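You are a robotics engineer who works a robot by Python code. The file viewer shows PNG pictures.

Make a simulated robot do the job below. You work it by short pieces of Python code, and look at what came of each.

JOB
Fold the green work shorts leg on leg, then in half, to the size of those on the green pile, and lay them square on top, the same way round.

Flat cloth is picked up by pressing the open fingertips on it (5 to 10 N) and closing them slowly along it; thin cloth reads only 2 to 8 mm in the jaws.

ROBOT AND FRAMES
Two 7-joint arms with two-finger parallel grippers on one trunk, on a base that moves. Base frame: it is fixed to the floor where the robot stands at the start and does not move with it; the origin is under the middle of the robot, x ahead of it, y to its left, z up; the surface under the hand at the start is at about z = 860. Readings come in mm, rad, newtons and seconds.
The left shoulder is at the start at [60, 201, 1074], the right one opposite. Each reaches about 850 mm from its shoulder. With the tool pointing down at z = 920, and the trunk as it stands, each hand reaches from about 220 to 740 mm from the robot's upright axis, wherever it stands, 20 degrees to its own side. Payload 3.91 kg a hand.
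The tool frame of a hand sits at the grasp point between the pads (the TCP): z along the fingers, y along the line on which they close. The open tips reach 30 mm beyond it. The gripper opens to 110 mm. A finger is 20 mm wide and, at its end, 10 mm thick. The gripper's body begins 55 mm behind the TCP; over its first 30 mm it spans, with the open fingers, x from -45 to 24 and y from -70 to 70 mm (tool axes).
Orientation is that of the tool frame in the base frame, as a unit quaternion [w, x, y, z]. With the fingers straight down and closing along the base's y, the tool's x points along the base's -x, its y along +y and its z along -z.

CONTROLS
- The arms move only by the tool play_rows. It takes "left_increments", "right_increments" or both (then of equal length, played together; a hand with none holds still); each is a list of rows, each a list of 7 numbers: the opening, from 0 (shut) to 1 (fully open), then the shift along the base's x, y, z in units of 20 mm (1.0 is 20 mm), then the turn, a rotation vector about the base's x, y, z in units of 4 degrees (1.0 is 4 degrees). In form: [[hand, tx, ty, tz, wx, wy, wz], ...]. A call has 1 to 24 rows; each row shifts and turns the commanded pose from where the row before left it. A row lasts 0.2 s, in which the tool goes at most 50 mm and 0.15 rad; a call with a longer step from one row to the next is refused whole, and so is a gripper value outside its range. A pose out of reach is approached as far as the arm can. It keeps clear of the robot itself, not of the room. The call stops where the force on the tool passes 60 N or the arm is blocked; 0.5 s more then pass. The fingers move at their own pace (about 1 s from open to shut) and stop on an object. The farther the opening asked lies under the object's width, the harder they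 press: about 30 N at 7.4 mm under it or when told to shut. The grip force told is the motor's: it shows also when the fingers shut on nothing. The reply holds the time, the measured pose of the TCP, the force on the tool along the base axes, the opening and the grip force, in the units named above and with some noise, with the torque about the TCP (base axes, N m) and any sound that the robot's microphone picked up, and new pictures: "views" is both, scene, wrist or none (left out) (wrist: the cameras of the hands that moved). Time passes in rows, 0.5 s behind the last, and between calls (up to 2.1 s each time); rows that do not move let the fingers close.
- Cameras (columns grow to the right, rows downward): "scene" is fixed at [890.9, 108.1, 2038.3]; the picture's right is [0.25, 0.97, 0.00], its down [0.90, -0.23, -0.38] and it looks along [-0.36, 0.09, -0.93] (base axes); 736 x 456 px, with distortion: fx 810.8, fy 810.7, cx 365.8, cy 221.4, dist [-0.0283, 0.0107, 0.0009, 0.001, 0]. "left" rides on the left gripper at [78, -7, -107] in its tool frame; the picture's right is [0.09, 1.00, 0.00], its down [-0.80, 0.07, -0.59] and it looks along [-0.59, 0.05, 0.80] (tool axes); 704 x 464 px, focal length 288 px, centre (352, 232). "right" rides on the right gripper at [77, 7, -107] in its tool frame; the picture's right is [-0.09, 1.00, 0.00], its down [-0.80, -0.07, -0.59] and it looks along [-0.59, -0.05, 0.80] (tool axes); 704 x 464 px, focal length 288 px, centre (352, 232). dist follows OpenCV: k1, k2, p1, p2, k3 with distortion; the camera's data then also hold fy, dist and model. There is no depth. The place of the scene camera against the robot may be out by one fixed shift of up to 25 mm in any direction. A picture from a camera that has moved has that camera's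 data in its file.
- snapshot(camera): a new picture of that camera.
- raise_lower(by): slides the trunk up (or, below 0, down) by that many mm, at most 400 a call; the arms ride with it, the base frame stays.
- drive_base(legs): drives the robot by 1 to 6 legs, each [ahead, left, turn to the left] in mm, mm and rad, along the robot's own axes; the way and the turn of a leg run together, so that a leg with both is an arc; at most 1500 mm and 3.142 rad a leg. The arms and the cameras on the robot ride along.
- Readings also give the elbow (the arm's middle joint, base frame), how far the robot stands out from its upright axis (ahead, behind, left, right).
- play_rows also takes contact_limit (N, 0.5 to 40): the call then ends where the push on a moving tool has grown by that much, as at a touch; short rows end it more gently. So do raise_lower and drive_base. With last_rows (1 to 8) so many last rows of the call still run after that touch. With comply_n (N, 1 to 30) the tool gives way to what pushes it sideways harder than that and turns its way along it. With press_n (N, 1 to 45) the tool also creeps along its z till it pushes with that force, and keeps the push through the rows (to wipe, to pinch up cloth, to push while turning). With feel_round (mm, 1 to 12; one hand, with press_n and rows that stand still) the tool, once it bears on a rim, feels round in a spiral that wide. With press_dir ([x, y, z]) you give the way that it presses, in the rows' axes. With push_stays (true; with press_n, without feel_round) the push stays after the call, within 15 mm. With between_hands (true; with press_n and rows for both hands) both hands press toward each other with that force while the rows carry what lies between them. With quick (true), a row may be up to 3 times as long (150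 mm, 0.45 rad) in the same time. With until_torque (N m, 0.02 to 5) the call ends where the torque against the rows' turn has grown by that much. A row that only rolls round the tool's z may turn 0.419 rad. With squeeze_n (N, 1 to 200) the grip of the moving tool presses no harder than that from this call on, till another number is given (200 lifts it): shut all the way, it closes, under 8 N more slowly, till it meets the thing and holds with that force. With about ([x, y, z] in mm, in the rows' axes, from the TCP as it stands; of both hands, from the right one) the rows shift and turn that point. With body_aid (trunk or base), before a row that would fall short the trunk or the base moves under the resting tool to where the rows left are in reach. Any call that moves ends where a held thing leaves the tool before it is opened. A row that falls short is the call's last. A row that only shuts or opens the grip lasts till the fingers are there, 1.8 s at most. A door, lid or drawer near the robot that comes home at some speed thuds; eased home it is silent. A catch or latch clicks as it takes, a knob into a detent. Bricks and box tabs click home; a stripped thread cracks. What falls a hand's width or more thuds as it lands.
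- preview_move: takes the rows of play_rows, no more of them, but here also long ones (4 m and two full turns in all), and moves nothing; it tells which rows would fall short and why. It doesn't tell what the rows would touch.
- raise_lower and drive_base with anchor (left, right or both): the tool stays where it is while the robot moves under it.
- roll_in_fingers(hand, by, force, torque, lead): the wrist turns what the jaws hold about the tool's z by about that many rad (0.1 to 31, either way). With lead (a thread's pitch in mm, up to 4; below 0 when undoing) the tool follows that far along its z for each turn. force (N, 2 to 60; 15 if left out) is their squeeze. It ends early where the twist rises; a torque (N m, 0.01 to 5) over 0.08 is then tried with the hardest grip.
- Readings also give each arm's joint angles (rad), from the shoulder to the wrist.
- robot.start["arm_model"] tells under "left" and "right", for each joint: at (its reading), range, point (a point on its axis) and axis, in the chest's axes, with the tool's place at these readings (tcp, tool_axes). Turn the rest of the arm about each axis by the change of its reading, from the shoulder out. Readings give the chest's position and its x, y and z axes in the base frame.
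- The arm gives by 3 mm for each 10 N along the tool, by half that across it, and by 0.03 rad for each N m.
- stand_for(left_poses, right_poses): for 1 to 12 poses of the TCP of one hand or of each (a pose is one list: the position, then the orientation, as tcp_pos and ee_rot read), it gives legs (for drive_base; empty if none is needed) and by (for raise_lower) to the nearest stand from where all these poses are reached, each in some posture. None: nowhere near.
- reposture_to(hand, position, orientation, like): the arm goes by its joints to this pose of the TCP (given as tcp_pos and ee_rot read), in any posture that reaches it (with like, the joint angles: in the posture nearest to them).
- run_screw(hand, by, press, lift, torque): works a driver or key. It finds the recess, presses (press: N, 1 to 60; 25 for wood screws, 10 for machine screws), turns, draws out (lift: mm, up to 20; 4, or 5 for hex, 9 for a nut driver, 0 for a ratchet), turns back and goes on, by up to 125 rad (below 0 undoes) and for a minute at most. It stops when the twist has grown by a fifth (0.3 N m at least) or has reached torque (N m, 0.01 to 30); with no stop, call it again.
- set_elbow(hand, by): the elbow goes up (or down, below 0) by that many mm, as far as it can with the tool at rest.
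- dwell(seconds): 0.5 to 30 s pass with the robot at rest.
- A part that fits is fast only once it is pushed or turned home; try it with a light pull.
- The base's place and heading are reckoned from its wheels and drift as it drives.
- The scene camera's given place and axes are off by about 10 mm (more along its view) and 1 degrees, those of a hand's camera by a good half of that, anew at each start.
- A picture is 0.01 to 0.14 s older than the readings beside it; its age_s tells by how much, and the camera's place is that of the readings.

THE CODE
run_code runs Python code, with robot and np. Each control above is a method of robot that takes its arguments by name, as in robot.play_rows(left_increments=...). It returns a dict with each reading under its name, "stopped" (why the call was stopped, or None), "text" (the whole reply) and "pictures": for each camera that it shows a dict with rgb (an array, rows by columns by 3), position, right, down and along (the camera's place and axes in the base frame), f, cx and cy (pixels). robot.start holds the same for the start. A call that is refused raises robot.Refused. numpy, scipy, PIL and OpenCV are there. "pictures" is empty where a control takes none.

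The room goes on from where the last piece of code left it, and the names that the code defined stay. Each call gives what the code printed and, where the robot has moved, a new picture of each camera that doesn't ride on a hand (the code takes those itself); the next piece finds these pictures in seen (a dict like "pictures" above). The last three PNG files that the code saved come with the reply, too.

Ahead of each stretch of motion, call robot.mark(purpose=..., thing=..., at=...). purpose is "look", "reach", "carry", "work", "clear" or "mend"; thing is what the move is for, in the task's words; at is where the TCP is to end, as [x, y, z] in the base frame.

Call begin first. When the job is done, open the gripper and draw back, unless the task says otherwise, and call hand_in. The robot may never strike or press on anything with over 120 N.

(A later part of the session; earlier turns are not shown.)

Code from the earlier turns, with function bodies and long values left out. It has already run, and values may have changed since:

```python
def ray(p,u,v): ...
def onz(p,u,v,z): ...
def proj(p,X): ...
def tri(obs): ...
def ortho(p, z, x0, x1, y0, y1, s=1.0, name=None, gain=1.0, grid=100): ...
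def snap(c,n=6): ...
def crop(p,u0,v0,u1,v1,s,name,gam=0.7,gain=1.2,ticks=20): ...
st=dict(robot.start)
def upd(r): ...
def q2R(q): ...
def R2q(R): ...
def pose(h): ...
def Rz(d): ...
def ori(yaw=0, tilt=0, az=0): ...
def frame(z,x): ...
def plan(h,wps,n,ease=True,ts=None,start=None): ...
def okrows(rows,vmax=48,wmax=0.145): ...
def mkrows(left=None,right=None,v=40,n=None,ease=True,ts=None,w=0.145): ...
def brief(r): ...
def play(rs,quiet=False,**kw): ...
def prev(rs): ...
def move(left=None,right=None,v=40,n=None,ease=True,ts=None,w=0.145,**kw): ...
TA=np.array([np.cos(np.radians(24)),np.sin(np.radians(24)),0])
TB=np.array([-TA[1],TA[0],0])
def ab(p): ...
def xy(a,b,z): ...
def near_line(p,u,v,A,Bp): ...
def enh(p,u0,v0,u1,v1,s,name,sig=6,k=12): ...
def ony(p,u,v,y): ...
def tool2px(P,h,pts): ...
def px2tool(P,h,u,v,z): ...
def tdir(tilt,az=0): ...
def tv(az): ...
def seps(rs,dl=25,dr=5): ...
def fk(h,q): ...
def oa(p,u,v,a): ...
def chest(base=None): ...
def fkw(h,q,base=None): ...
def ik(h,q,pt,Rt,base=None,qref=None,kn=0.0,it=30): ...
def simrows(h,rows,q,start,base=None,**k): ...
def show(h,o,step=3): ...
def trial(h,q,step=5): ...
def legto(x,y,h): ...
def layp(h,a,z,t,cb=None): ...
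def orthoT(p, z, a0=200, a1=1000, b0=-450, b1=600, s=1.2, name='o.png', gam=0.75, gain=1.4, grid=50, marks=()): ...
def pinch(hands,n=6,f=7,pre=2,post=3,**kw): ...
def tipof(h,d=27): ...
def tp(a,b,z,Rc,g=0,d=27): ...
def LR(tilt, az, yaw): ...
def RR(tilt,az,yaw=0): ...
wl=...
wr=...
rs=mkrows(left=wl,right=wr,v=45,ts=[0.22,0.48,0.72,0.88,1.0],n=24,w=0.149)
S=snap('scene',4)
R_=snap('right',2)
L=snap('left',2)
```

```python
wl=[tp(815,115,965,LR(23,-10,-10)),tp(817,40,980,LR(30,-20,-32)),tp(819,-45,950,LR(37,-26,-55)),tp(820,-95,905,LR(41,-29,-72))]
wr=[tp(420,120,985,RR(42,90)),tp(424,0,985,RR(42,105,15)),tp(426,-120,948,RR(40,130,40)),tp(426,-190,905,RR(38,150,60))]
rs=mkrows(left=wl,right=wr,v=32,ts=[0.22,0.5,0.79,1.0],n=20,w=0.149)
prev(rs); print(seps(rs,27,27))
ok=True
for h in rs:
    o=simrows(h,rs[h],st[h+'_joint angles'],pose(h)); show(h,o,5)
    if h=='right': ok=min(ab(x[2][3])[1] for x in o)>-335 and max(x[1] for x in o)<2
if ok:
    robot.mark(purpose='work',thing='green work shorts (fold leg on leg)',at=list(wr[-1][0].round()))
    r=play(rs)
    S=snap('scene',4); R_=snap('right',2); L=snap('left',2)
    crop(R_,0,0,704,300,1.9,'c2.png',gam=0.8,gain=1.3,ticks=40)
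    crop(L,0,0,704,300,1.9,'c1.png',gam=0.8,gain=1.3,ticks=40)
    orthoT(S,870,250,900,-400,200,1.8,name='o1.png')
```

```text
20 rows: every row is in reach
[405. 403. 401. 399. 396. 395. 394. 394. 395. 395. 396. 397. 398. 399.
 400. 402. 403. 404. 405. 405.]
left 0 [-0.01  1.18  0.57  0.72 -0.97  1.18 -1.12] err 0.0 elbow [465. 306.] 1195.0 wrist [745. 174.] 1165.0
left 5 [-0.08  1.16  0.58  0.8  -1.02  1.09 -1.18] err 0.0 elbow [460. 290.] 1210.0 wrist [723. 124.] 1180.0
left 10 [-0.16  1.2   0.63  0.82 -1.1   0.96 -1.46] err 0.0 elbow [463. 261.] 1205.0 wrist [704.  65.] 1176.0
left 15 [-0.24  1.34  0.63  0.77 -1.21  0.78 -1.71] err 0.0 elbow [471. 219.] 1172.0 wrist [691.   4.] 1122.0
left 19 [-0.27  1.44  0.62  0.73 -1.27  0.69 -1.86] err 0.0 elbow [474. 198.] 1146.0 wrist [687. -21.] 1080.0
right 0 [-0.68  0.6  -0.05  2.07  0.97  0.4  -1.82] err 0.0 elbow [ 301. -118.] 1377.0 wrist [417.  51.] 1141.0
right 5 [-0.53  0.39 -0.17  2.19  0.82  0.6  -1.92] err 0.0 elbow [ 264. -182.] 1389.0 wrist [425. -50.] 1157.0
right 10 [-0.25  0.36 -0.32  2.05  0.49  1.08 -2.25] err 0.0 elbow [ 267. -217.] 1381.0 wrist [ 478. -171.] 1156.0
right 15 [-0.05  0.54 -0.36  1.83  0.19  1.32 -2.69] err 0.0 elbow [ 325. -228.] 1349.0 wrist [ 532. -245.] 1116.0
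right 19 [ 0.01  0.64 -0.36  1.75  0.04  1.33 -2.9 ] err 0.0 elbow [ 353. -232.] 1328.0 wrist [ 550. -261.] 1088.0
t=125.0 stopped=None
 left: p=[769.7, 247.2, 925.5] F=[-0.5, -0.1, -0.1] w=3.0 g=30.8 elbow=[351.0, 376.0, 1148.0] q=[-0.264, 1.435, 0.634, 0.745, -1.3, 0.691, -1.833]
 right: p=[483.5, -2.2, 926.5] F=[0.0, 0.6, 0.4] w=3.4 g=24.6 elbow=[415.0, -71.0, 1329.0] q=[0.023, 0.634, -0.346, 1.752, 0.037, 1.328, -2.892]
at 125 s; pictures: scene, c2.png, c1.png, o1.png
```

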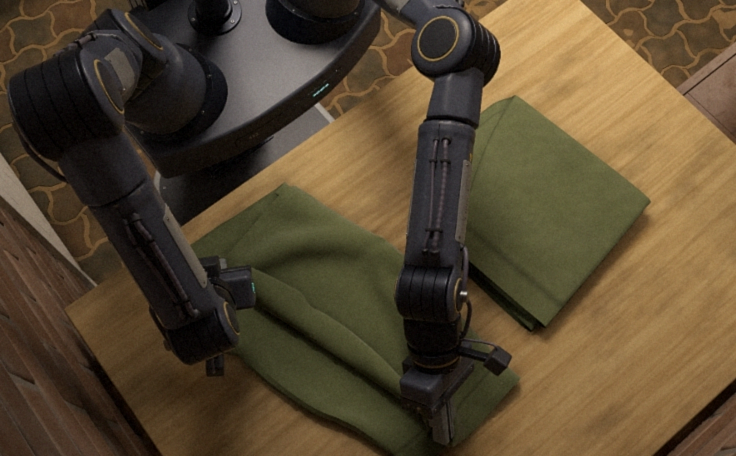

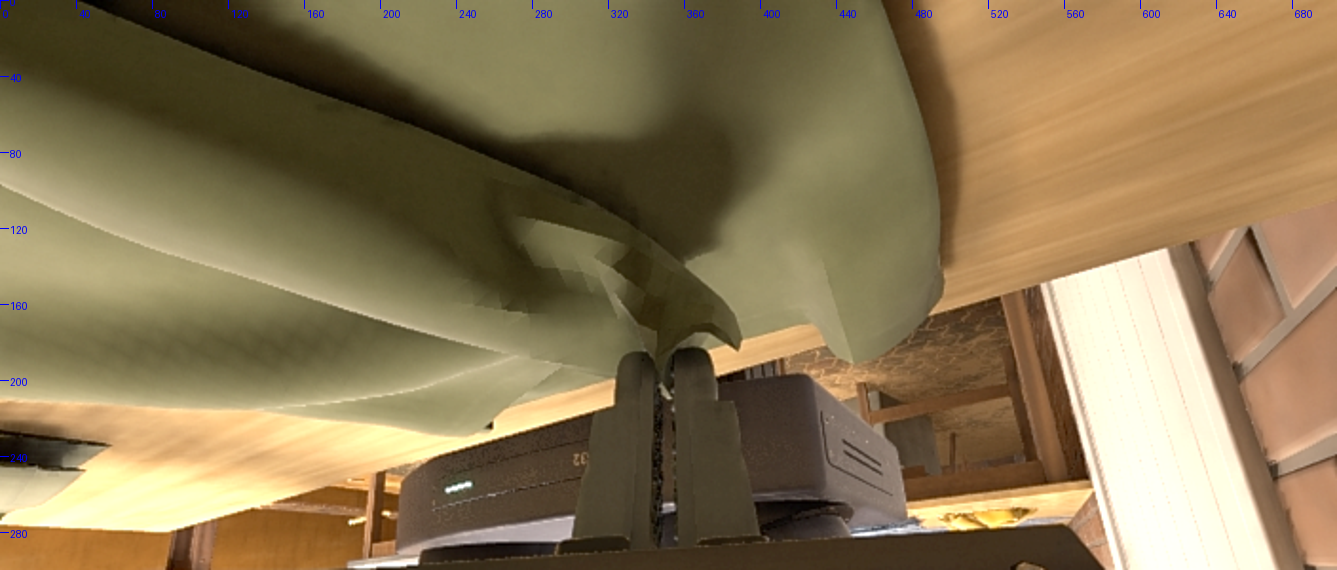

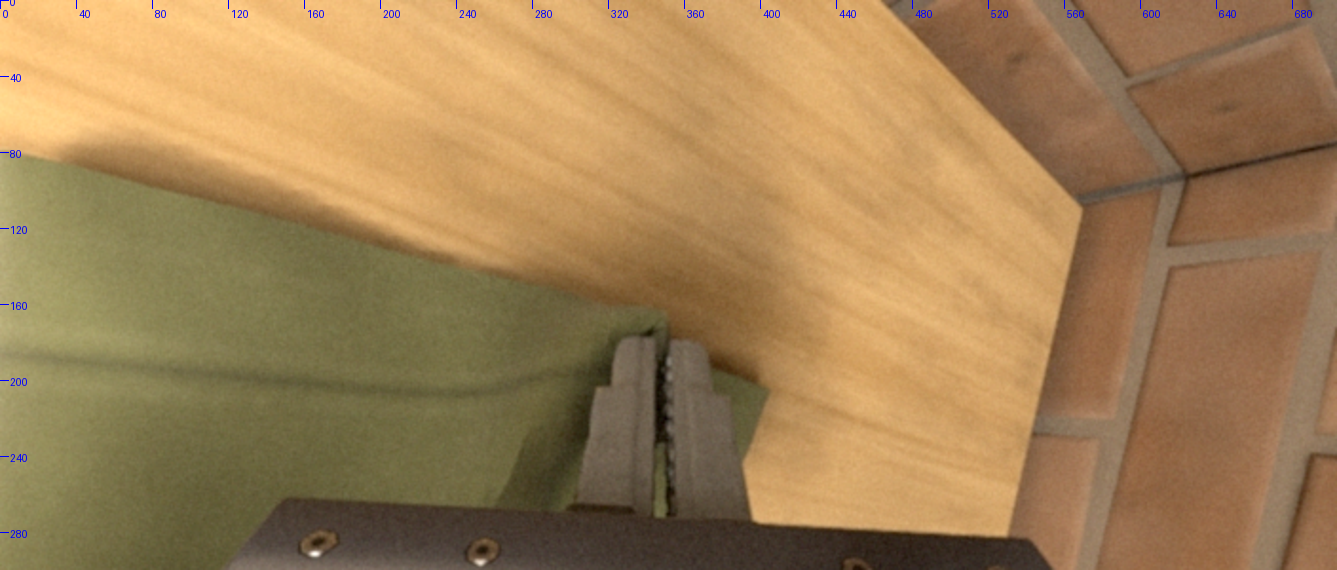

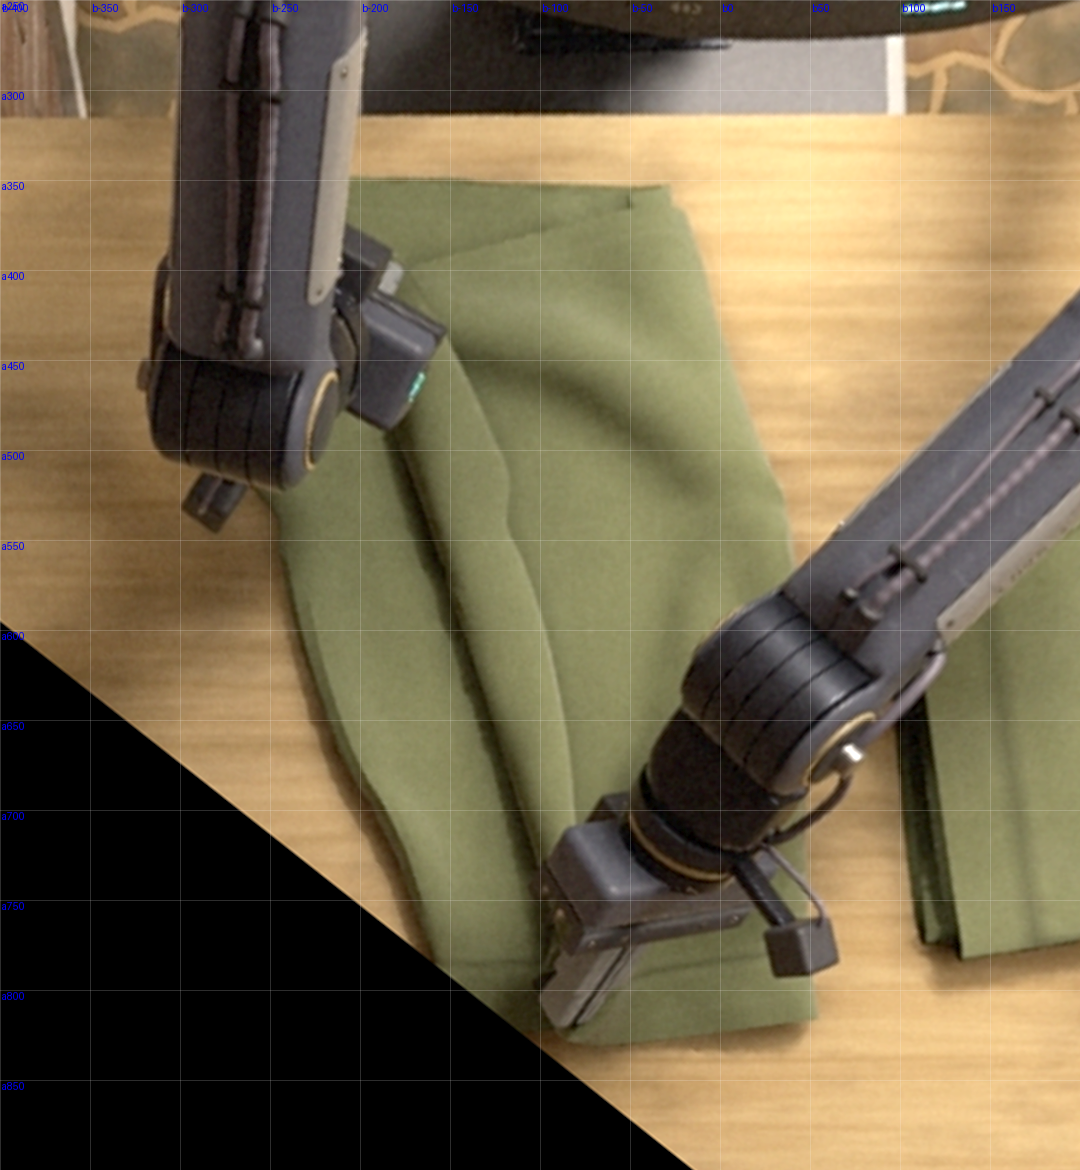

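```python
robot.mark(purpose='work',thing='green work shorts (fold leg on leg)',at=list(tp(408,-214,889,RR(36,150,60))[0].round()))
r=move(left=[tp(819,-114,888,LR(41,-29,-72))],right=[tp(408,-214,889,RR(36,150,60))],n=4)
S=snap('scene',4); R_=snap('right',2); L=snap('left',2)
crop(R_,0,0,704,300,1.6,'c2.png',gam=0.8,gain=1.3,ticks=40)
crop(L,0,0,704,300,1.6,'c1.png',gam=0.8,gain=1.3,ticks=40)
orthoT(S,870,300,900,-400,200,1.7,name='o1.png')
```

```text
t=126.3 stopped=None
 left: p=[776.9, 230.8, 908.3] F=[-2.4, -0.9, 0.1] w=3.0 g=29.9 elbow=[358.0, 358.0, 1130.0] q=[-0.297, 1.503, 0.641, 0.661, -1.293, 0.691, -1.862]
 right: p=[476.2, -30.0, 910.8] F=[1.8, 2.4, 1.0] w=3.4 g=24.7 elbow=[414.0, -105.0, 1327.0] q=[0.18, 0.592, -0.22, 1.815, -0.075, 1.241, -2.875]
at 126 s; pictures: scene, c2.png, c1.png, o1.png
```

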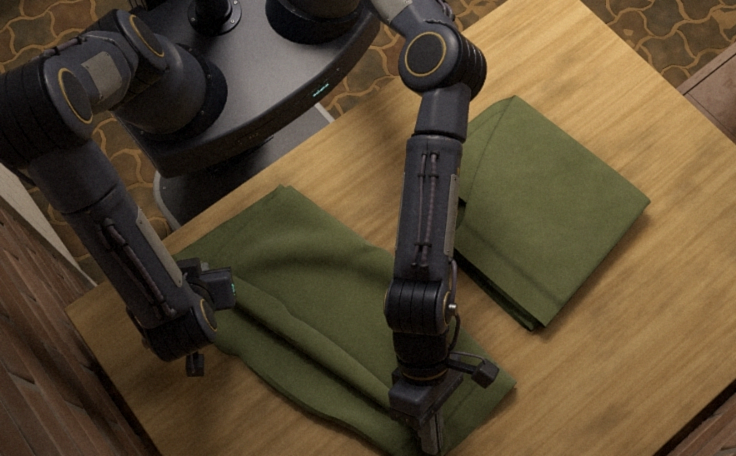

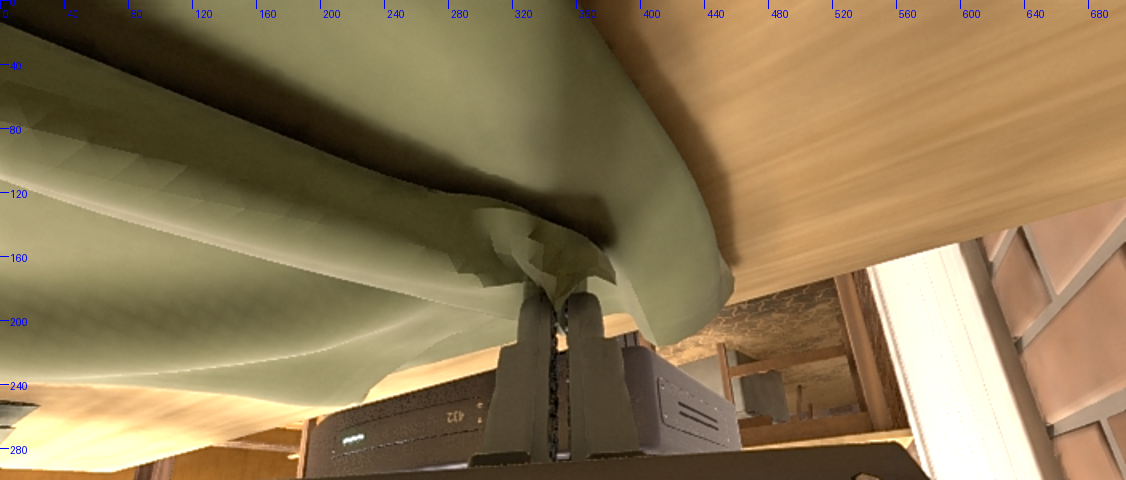

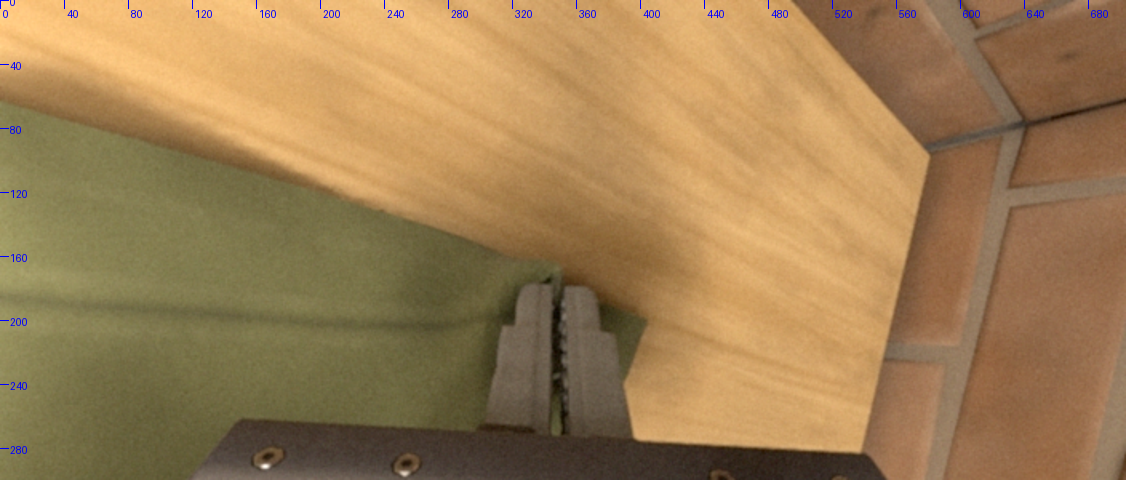

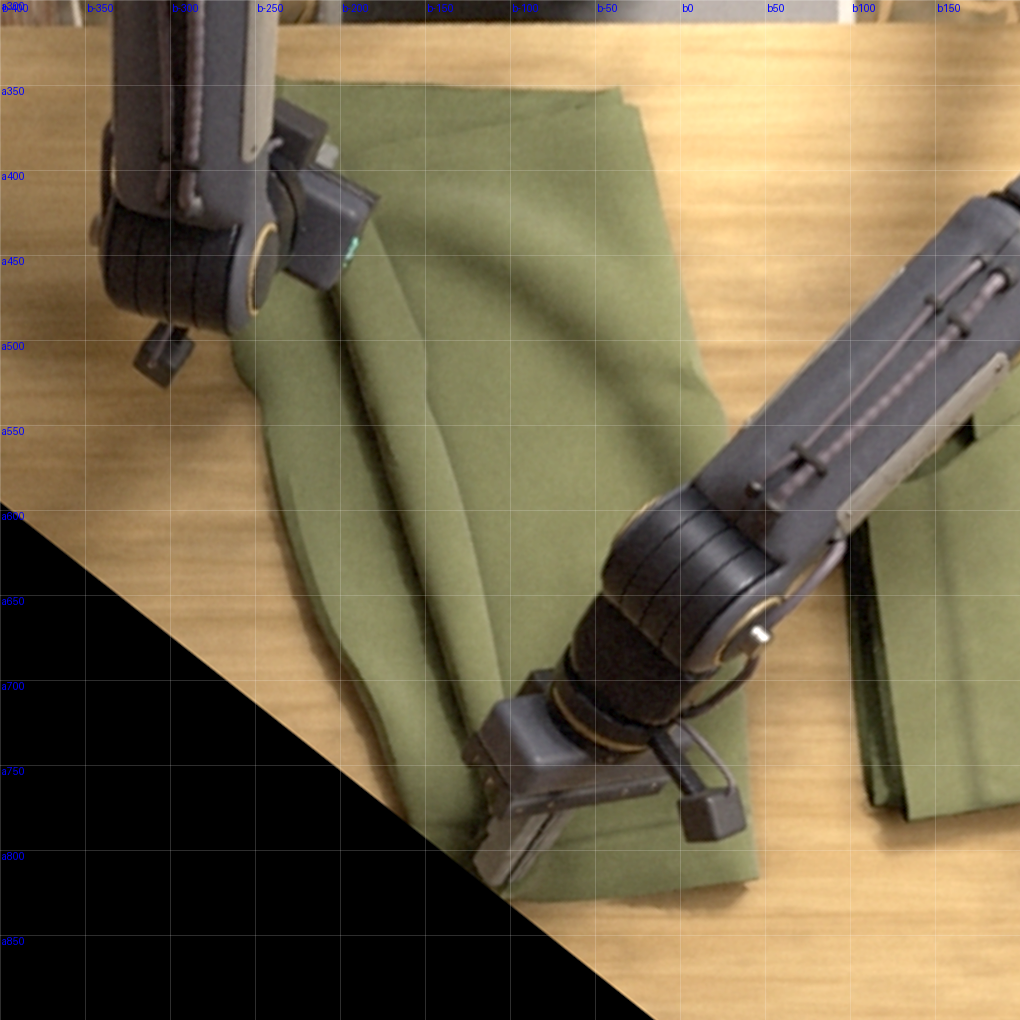

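```python
pl,Rl=pose('left'); pr,Rr=pose('right')
robot.mark(purpose='clear',thing='green work shorts',at=list((pr+[0,0,90]).round()))
r=play({'left':[[0.25,0,0,0,0,0,0]],'right':[[0.25,0,0,0,0,0,0]]},quiet=True)
r=move(left=[(pl+[0,0,40]-TA*5,None,0.3),(pl+[0,0,100]-TA*35+TB*30,LR(35,-25,-55),0.4)],right=[(pr+[0,0,40],None,0.3),(pr+[0,0,100]+TA*25,RR(25,150,45),0.4)],n=6)
S=snap('scene',4); R_=snap('right',2); L=snap('left',2)
crop(R_,0,0,704,300,1.6,'c2.png',gam=0.8,gain=1.3,ticks=40)
crop(L,0,0,704,300,1.6,'c1.png',gam=0.8,gain=1.3,ticks=40)
orthoT(S,870,300,900,-400,200,1.7,name='o1.png')
```

```text
t=129.5 stopped=None
 left: p=[732.6, 244.6, 1009.3] F=[0.1, -0.2, -0.2] w=44.0 g=0.0 elbow=[331.0, 378.0, 1207.0] q=[-0.309, 1.253, 0.656, 0.826, -1.206, 0.935, -1.557]
 right: p=[499.1, -19.9, 1011.2] F=[-0.2, 0.0, 0.8] w=42.4 g=0.0 elbow=[340.0, -120.0, 1373.0] q=[0.016, 0.335, -0.237, 1.778, -0.122, 1.37, -2.496]
at 129 s; pictures: scene, c2.png, c1.png, o1.png
```

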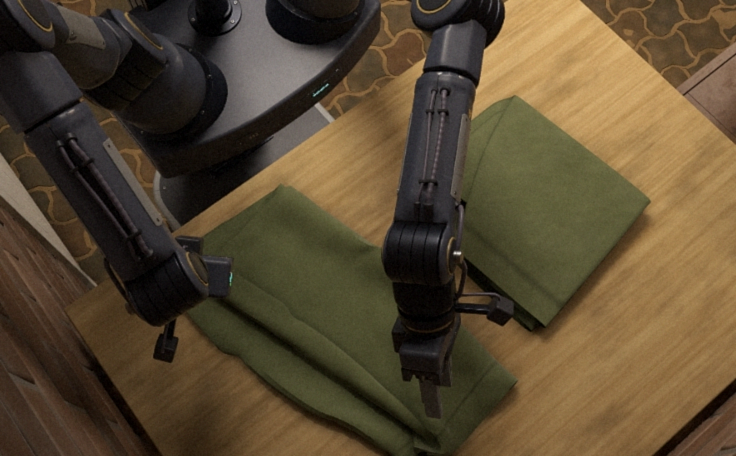

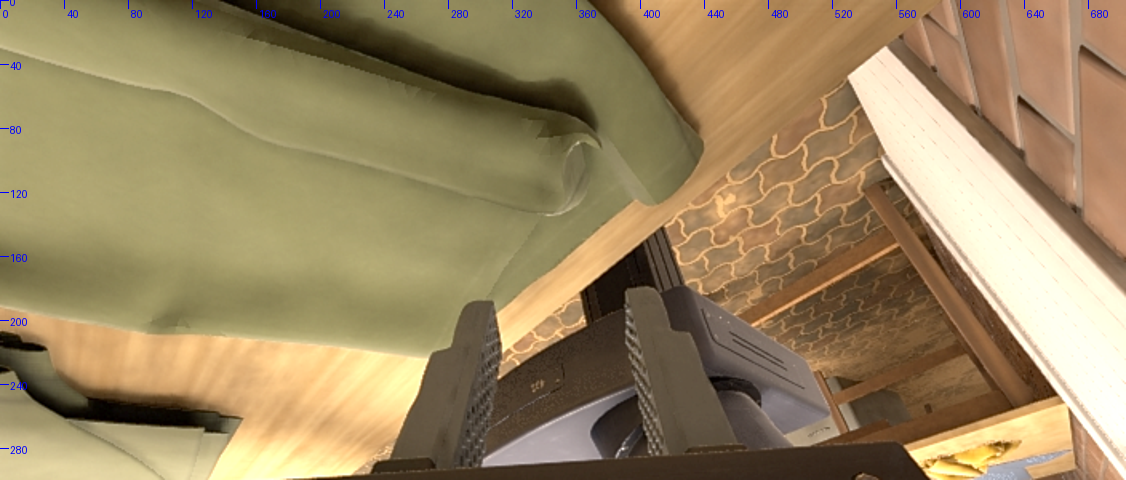

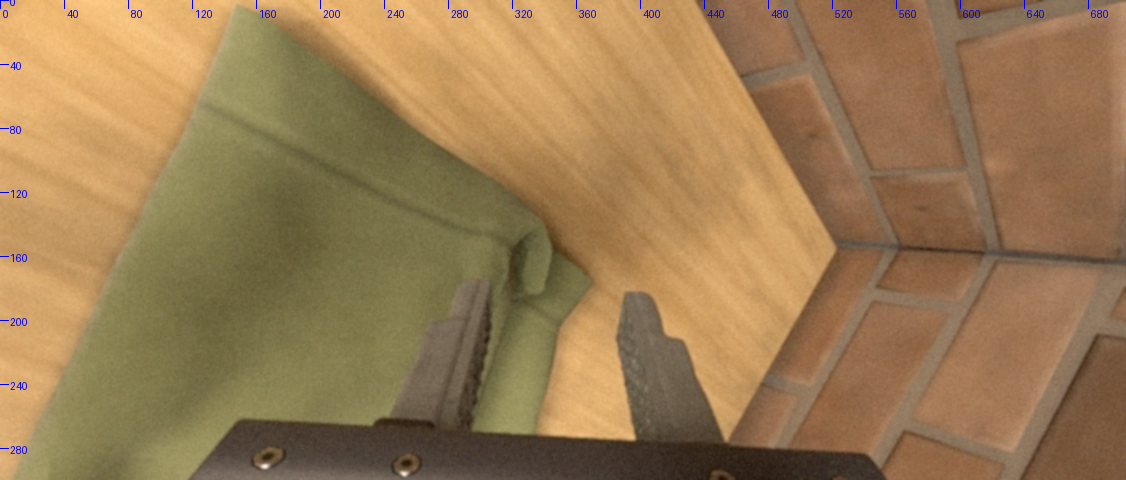

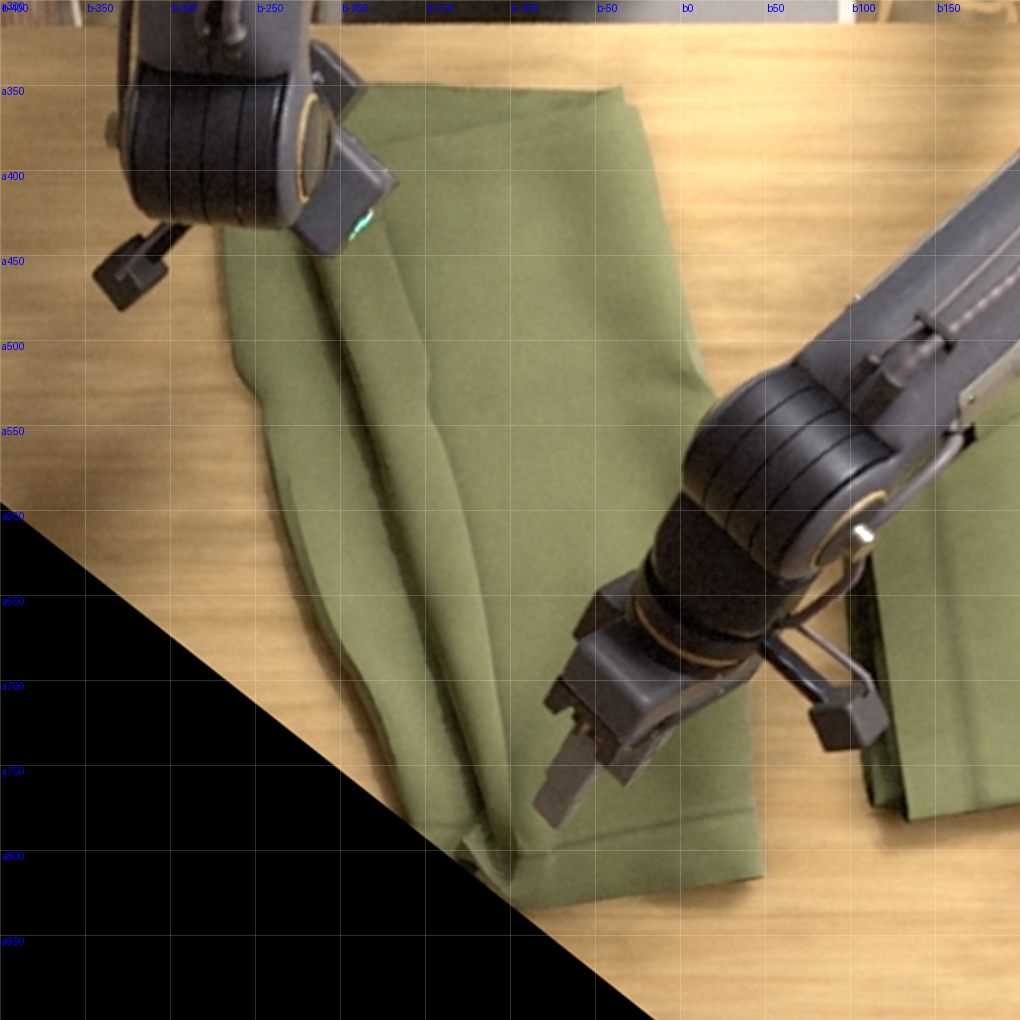

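```python
LOG=[]
def look(n=3,cams=('scene','left','right')):
    global S,L,R_
    d={c:snap(c,n if c!='scene' else max(n,4)) for c in cams}
    S=d.get('scene',S);L=d.get('left',L);R_=d.get('right',R_)
    d['st']=dict(st); LOG.append(d); return d
Rs=RR(0,0,13)
wr=[tp(540,-135,960,RR(8,150,25),0.9,30),tp(553,-116,905,Rs,1.0,30),tp(553,-116,882,Rs,1.0,30)]
wl=[tp(700,20,1020,LR(22,-15,-20),0.45),tp(620,110,1030,LR(10,0,10),0.5),tp(600,120,1030,LR(5,0,20),0.5)]
rs=mkrows(left=wl,right=wr,v=35,ts=[0.55,0.87,1.0])
prev(rs)
for h in rs: show(h,simrows(h,rs[h],st[h+'_joint angles'],pose(h)),5)
robot.mark(purpose='reach',thing='green work shorts (turned-in side edge)',at=list(wr[-1][0].round()))
r=play(rs)
look()
crop(R_,0,0,704,300,1.9,'c2.png',gam=0.8,gain=1.3,ticks=40)
crop(L,0,0,704,300,1.9,'c1.png',gam=0.8,gain=1.3,ticks=40)
orthoT(S,870,300,900,-400,200,1.7,name='o1.png')
```

```text
15 rows: every row is in reach
left 0 [-0.31  1.24  0.65  0.83 -1.2   0.95 -1.52] err 0.0 elbow [457. 212.] 1209.0 wrist [660. -23.] 1182.0
left 5 [-0.25  1.06  0.63  1.04 -1.1   1.09 -1.14] err 0.0 elbow [438. 253.] 1253.0 wrist [634.  13.] 1220.0
left 10 [-0.09  0.76  0.62  1.39 -0.88  1.23 -0.64] err 0.0 elbow [384. 327.] 1311.0 wrist [586.  97.] 1255.0
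left 14 [-0.06  0.7   0.6   1.44 -0.74  1.31 -0.4 ] err 0.0 elbow [368. 341.] 1322.0 wrist [580. 120.] 1261.0
right 0 [-0.01  0.35 -0.23  1.76 -0.12  1.36 -2.45] err 0.0 elbow [ 268. -247.] 1372.0 wrist [ 528. -257.] 1199.0
right 5 [-0.17  0.48 -0.23  1.67 -0.13  1.2  -2.06] err 0.0 elbow [ 304. -217.] 1365.0 wrist [ 567. -183.] 1200.0
right 10 [-0.33  0.58 -0.31  1.76 -0.21  0.89 -1.64] err 0.0 elbow [ 328. -178.] 1359.0 wrist [ 558. -123.] 1157.0
right 14 [-0.34  0.66 -0.33  1.8  -0.22  0.74 -1.56] err 0.0 elbow [ 348. -165.] 1347.0 wrist [ 553. -116.] 1117.0
t=133.6 stopped=None
 left: p=[497.1, 352.6, 1057.3] F=[-0.3, -0.3, 0.0] w=55.0 g=0.1 elbow=[195.0, 460.0, 1324.0] q=[-0.075, 0.689, 0.581, 1.438, -0.726, 1.312, -0.403]
 right: p=[552.5, 118.8, 912.1] F=[-0.1, -0.3, 0.2] w=109.8 g=0.0 elbow=[381.0, -7.0, 1348.0] q=[-0.349, 0.661, -0.349, 1.803, -0.213, 0.745, -1.573]
at 134 s; pictures: scene, c2.png, c1.png, o1.png
```

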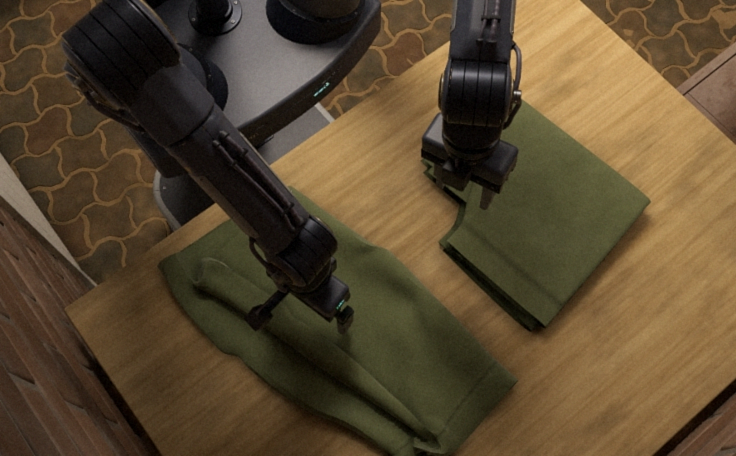

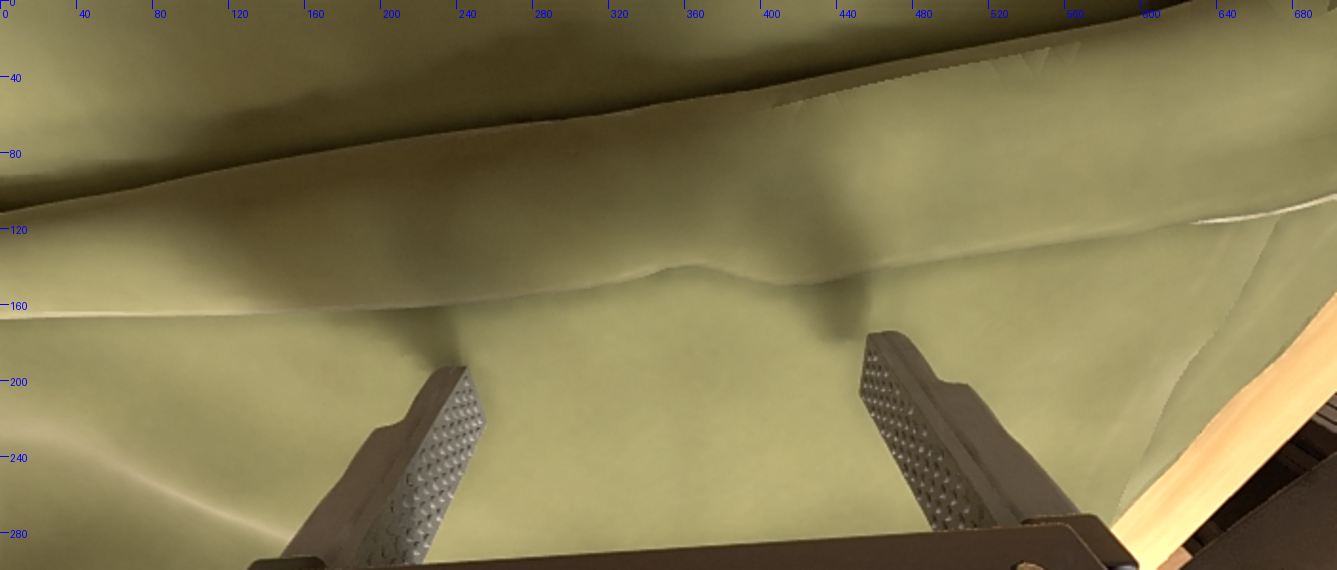

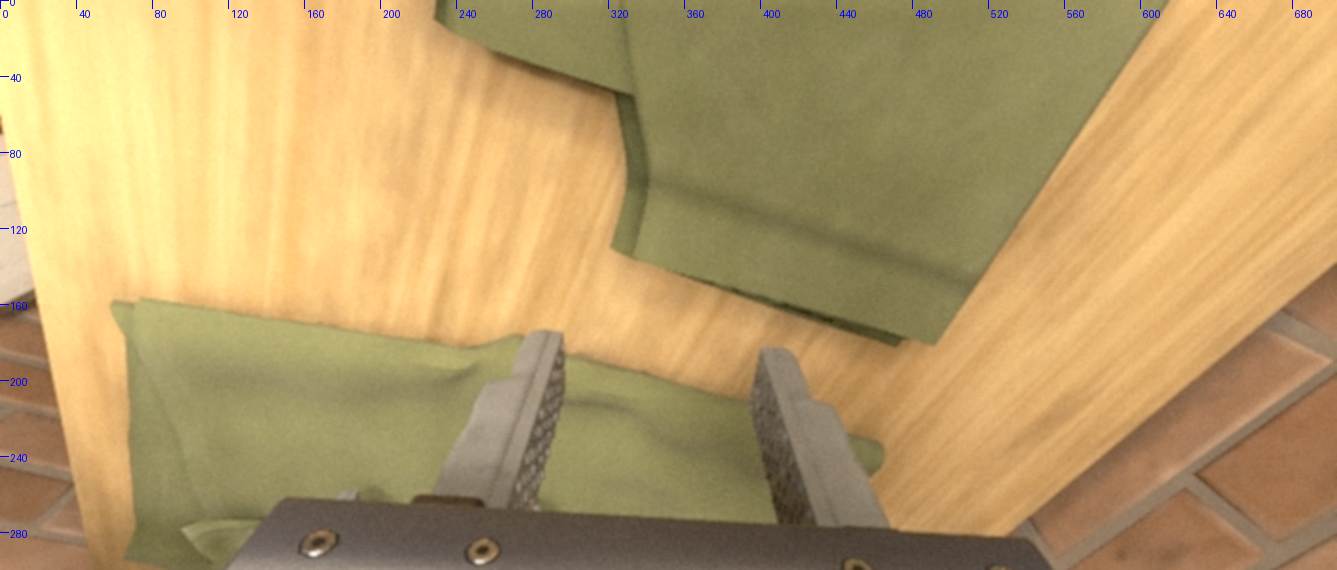

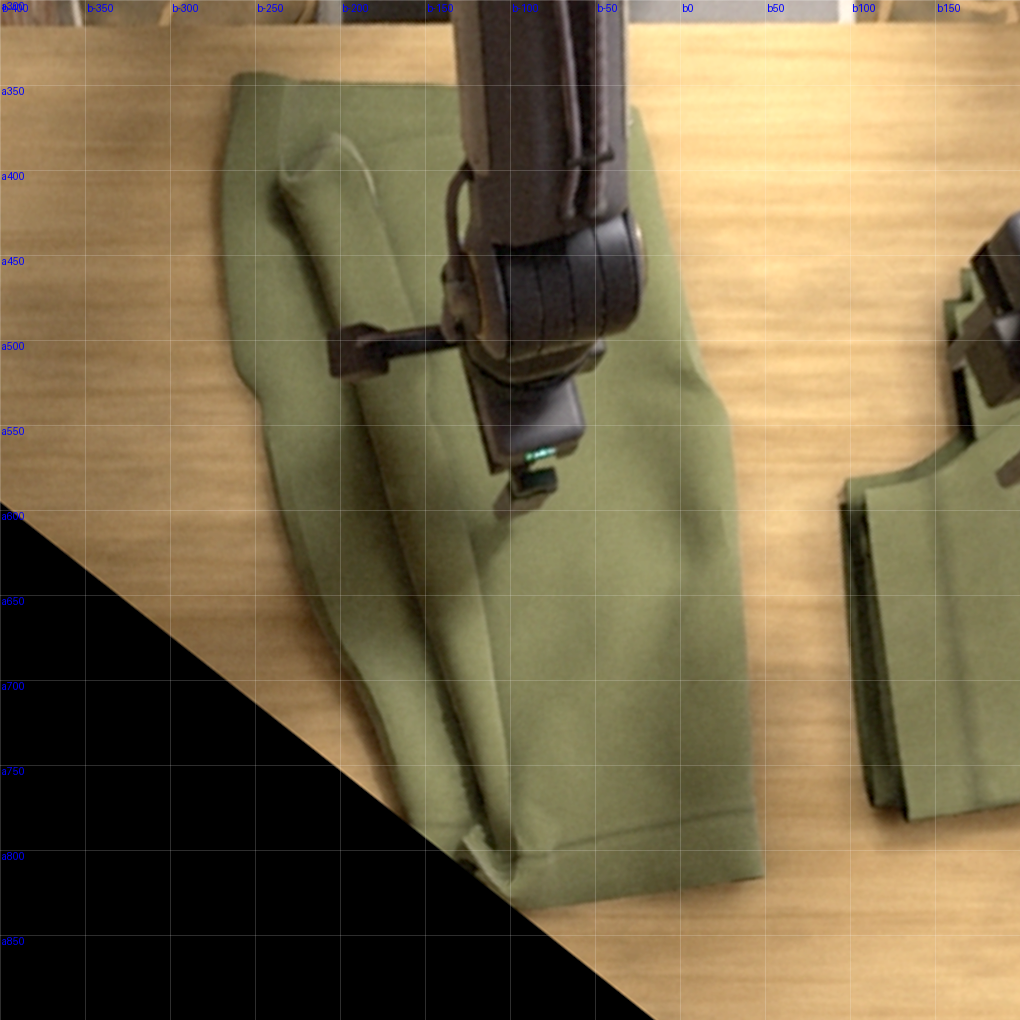

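```python
robot.mark(purpose='work',thing='green work shorts (brush the side edge flat)',at=list(tp(557,-255,872,Rs,1,30)[0].round()))
r=move(right=[tp(553,-120,871,Rs,1.0,30),tp(555,-190,871,Rs,1.0,30)],v=13)
look(2,('scene','right'))
crop(R_,0,0,704,300,1.9,'c2.png',gam=0.8,gain=1.3,ticks=40)
orthoT(S,870,300,900,-400,200,1.7,name='o1.png')
```

```text
t=136.0 stopped=None
 left: p=[497.1, 352.4, 1057.3] F=[-0.2, -0.3, 0.1] w=55.0 g=0.1 elbow=[195.0, 460.0, 1324.0] q=[-0.075, 0.689, 0.581, 1.438, -0.726, 1.312, -0.403]
 right: p=[584.5, 51.4, 900.3] F=[-0.1, -0.1, 0.2] w=109.8 g=0.1 elbow=[398.0, -43.0, 1341.0] q=[-0.154, 0.627, -0.339, 1.792, -0.23, 0.717, -1.747]
at 136 s; pictures: scene, c2.png, o1.png
```

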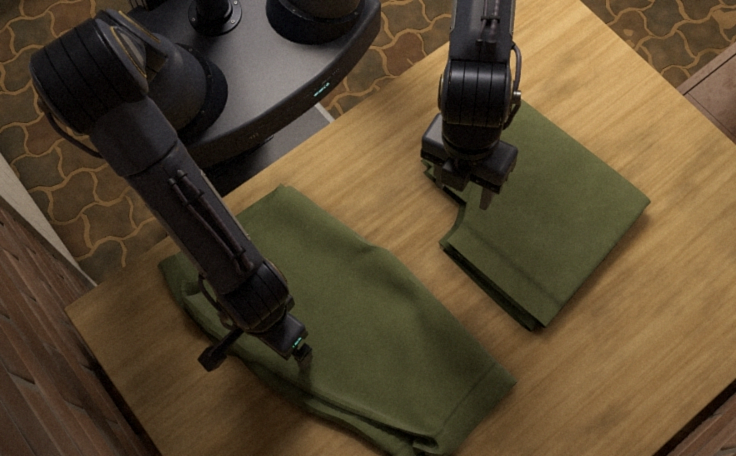

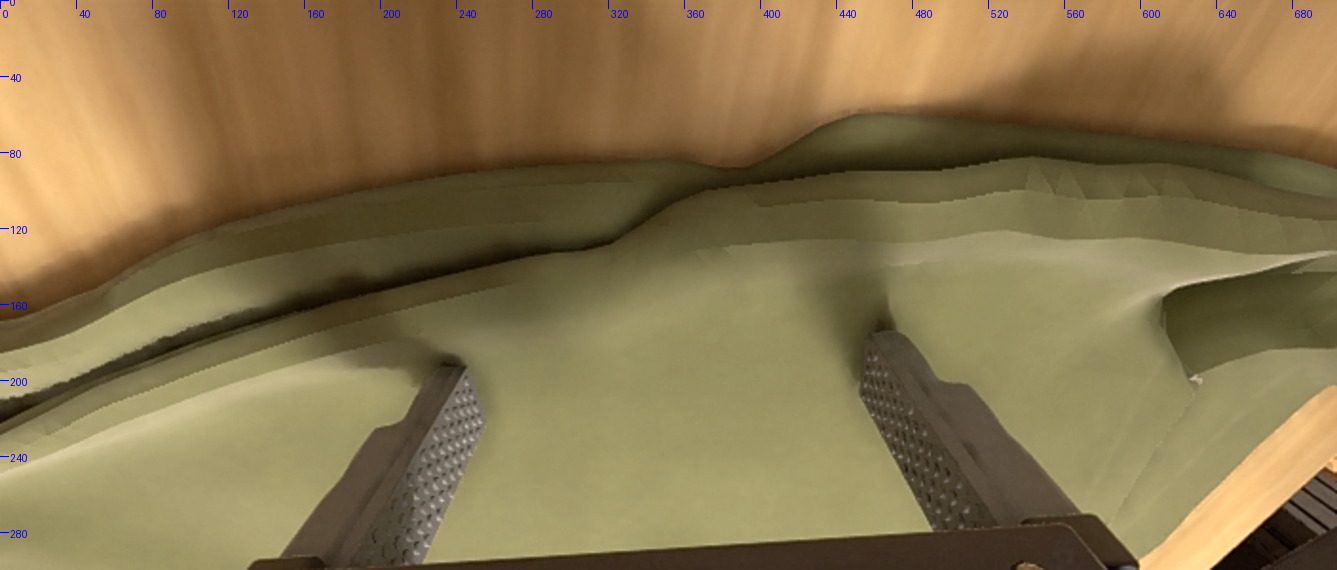

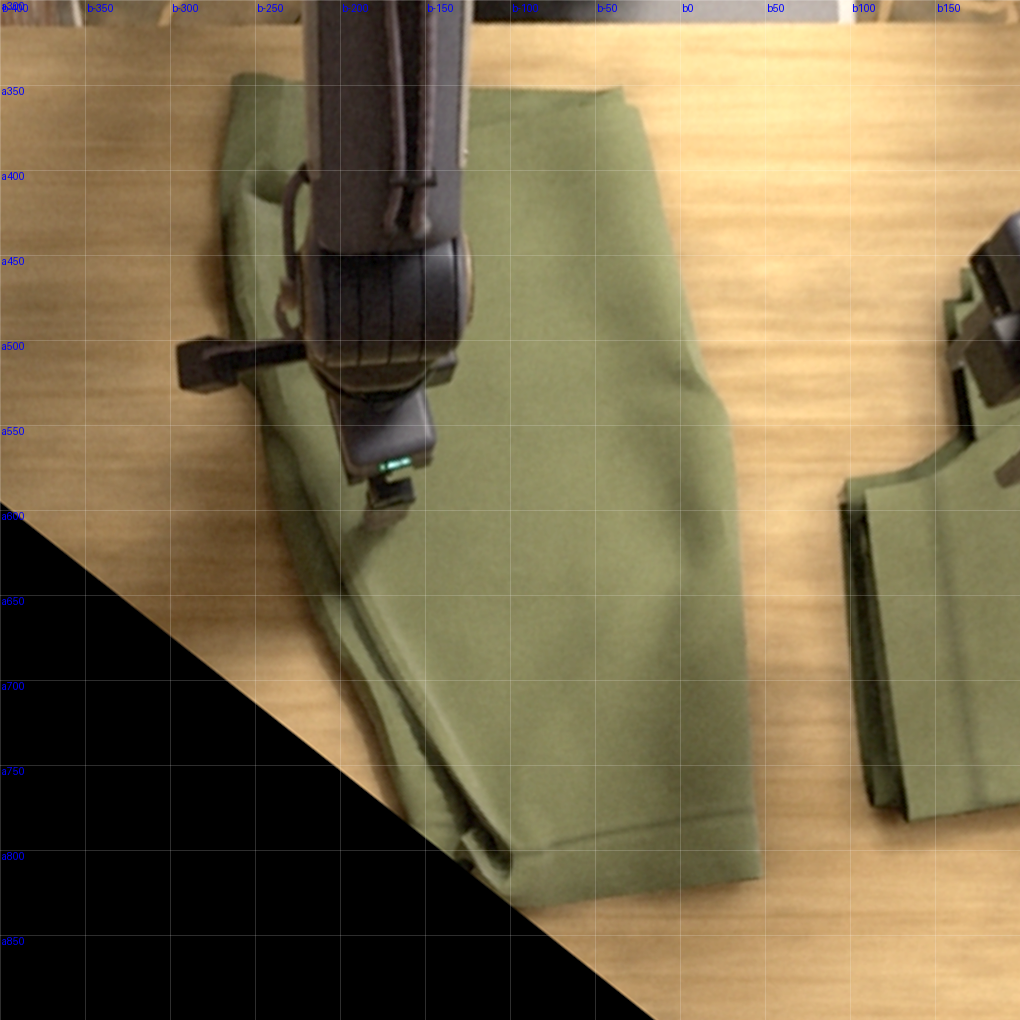

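```python
wr=[tp(545,-200,900,Rs,0.9,30),tp(470,-225,935,RR(0,0,6),0.6,30),tp(410,-235,935,RR(0,0,0),0.5,30)]
wl=[tp(680,40,1010,LR(18,-30,35),0.5,30),tp(760,-70,965,LR(34,-30,52),0.5,30),tp(790,-105,935,LR(40,-30,60),0.5,30)]
rs=mkrows(left=wl,right=wr,v=38,ts=[0.33,0.72,1.0])
prev(rs)
robot.mark(purpose='reach',thing='green work shorts (curled corners of the upper half)',at=list(wr[-1][0].round()))
r=play(rs)
look()
crop(R_,150,0,560,300,3,'c2.png',gam=0.8,gain=1.5,ticks=20)
crop(L,100,0,560,300,2.8,'c1.png',gam=0.8,gain=1.5,ticks=20)
orthoT(S,870,300,900,-400,200,1.7,name='o1.png')
```

```text
14 rows: every row is in reach
t=140.2 stopped=None
 left: p=[744.8, 227.6, 957.6] F=[-0.1, -0.3, 0.2] w=55.0 g=0.0 elbow=[336.0, 354.0, 1208.0] q=[-0.382, 1.278, 0.344, 0.883, -0.981, 0.621, 0.475]
 right: p=[470.1, -48.2, 964.7] F=[0.1, -0.3, 0.1] w=54.6 g=0.0 elbow=[271.0, -144.0, 1393.0] q=[-0.251, 0.119, -0.504, 2.217, -0.412, 0.775, -1.525]
at 140 s; pictures: scene, c2.png, c1.png, o1.png
```

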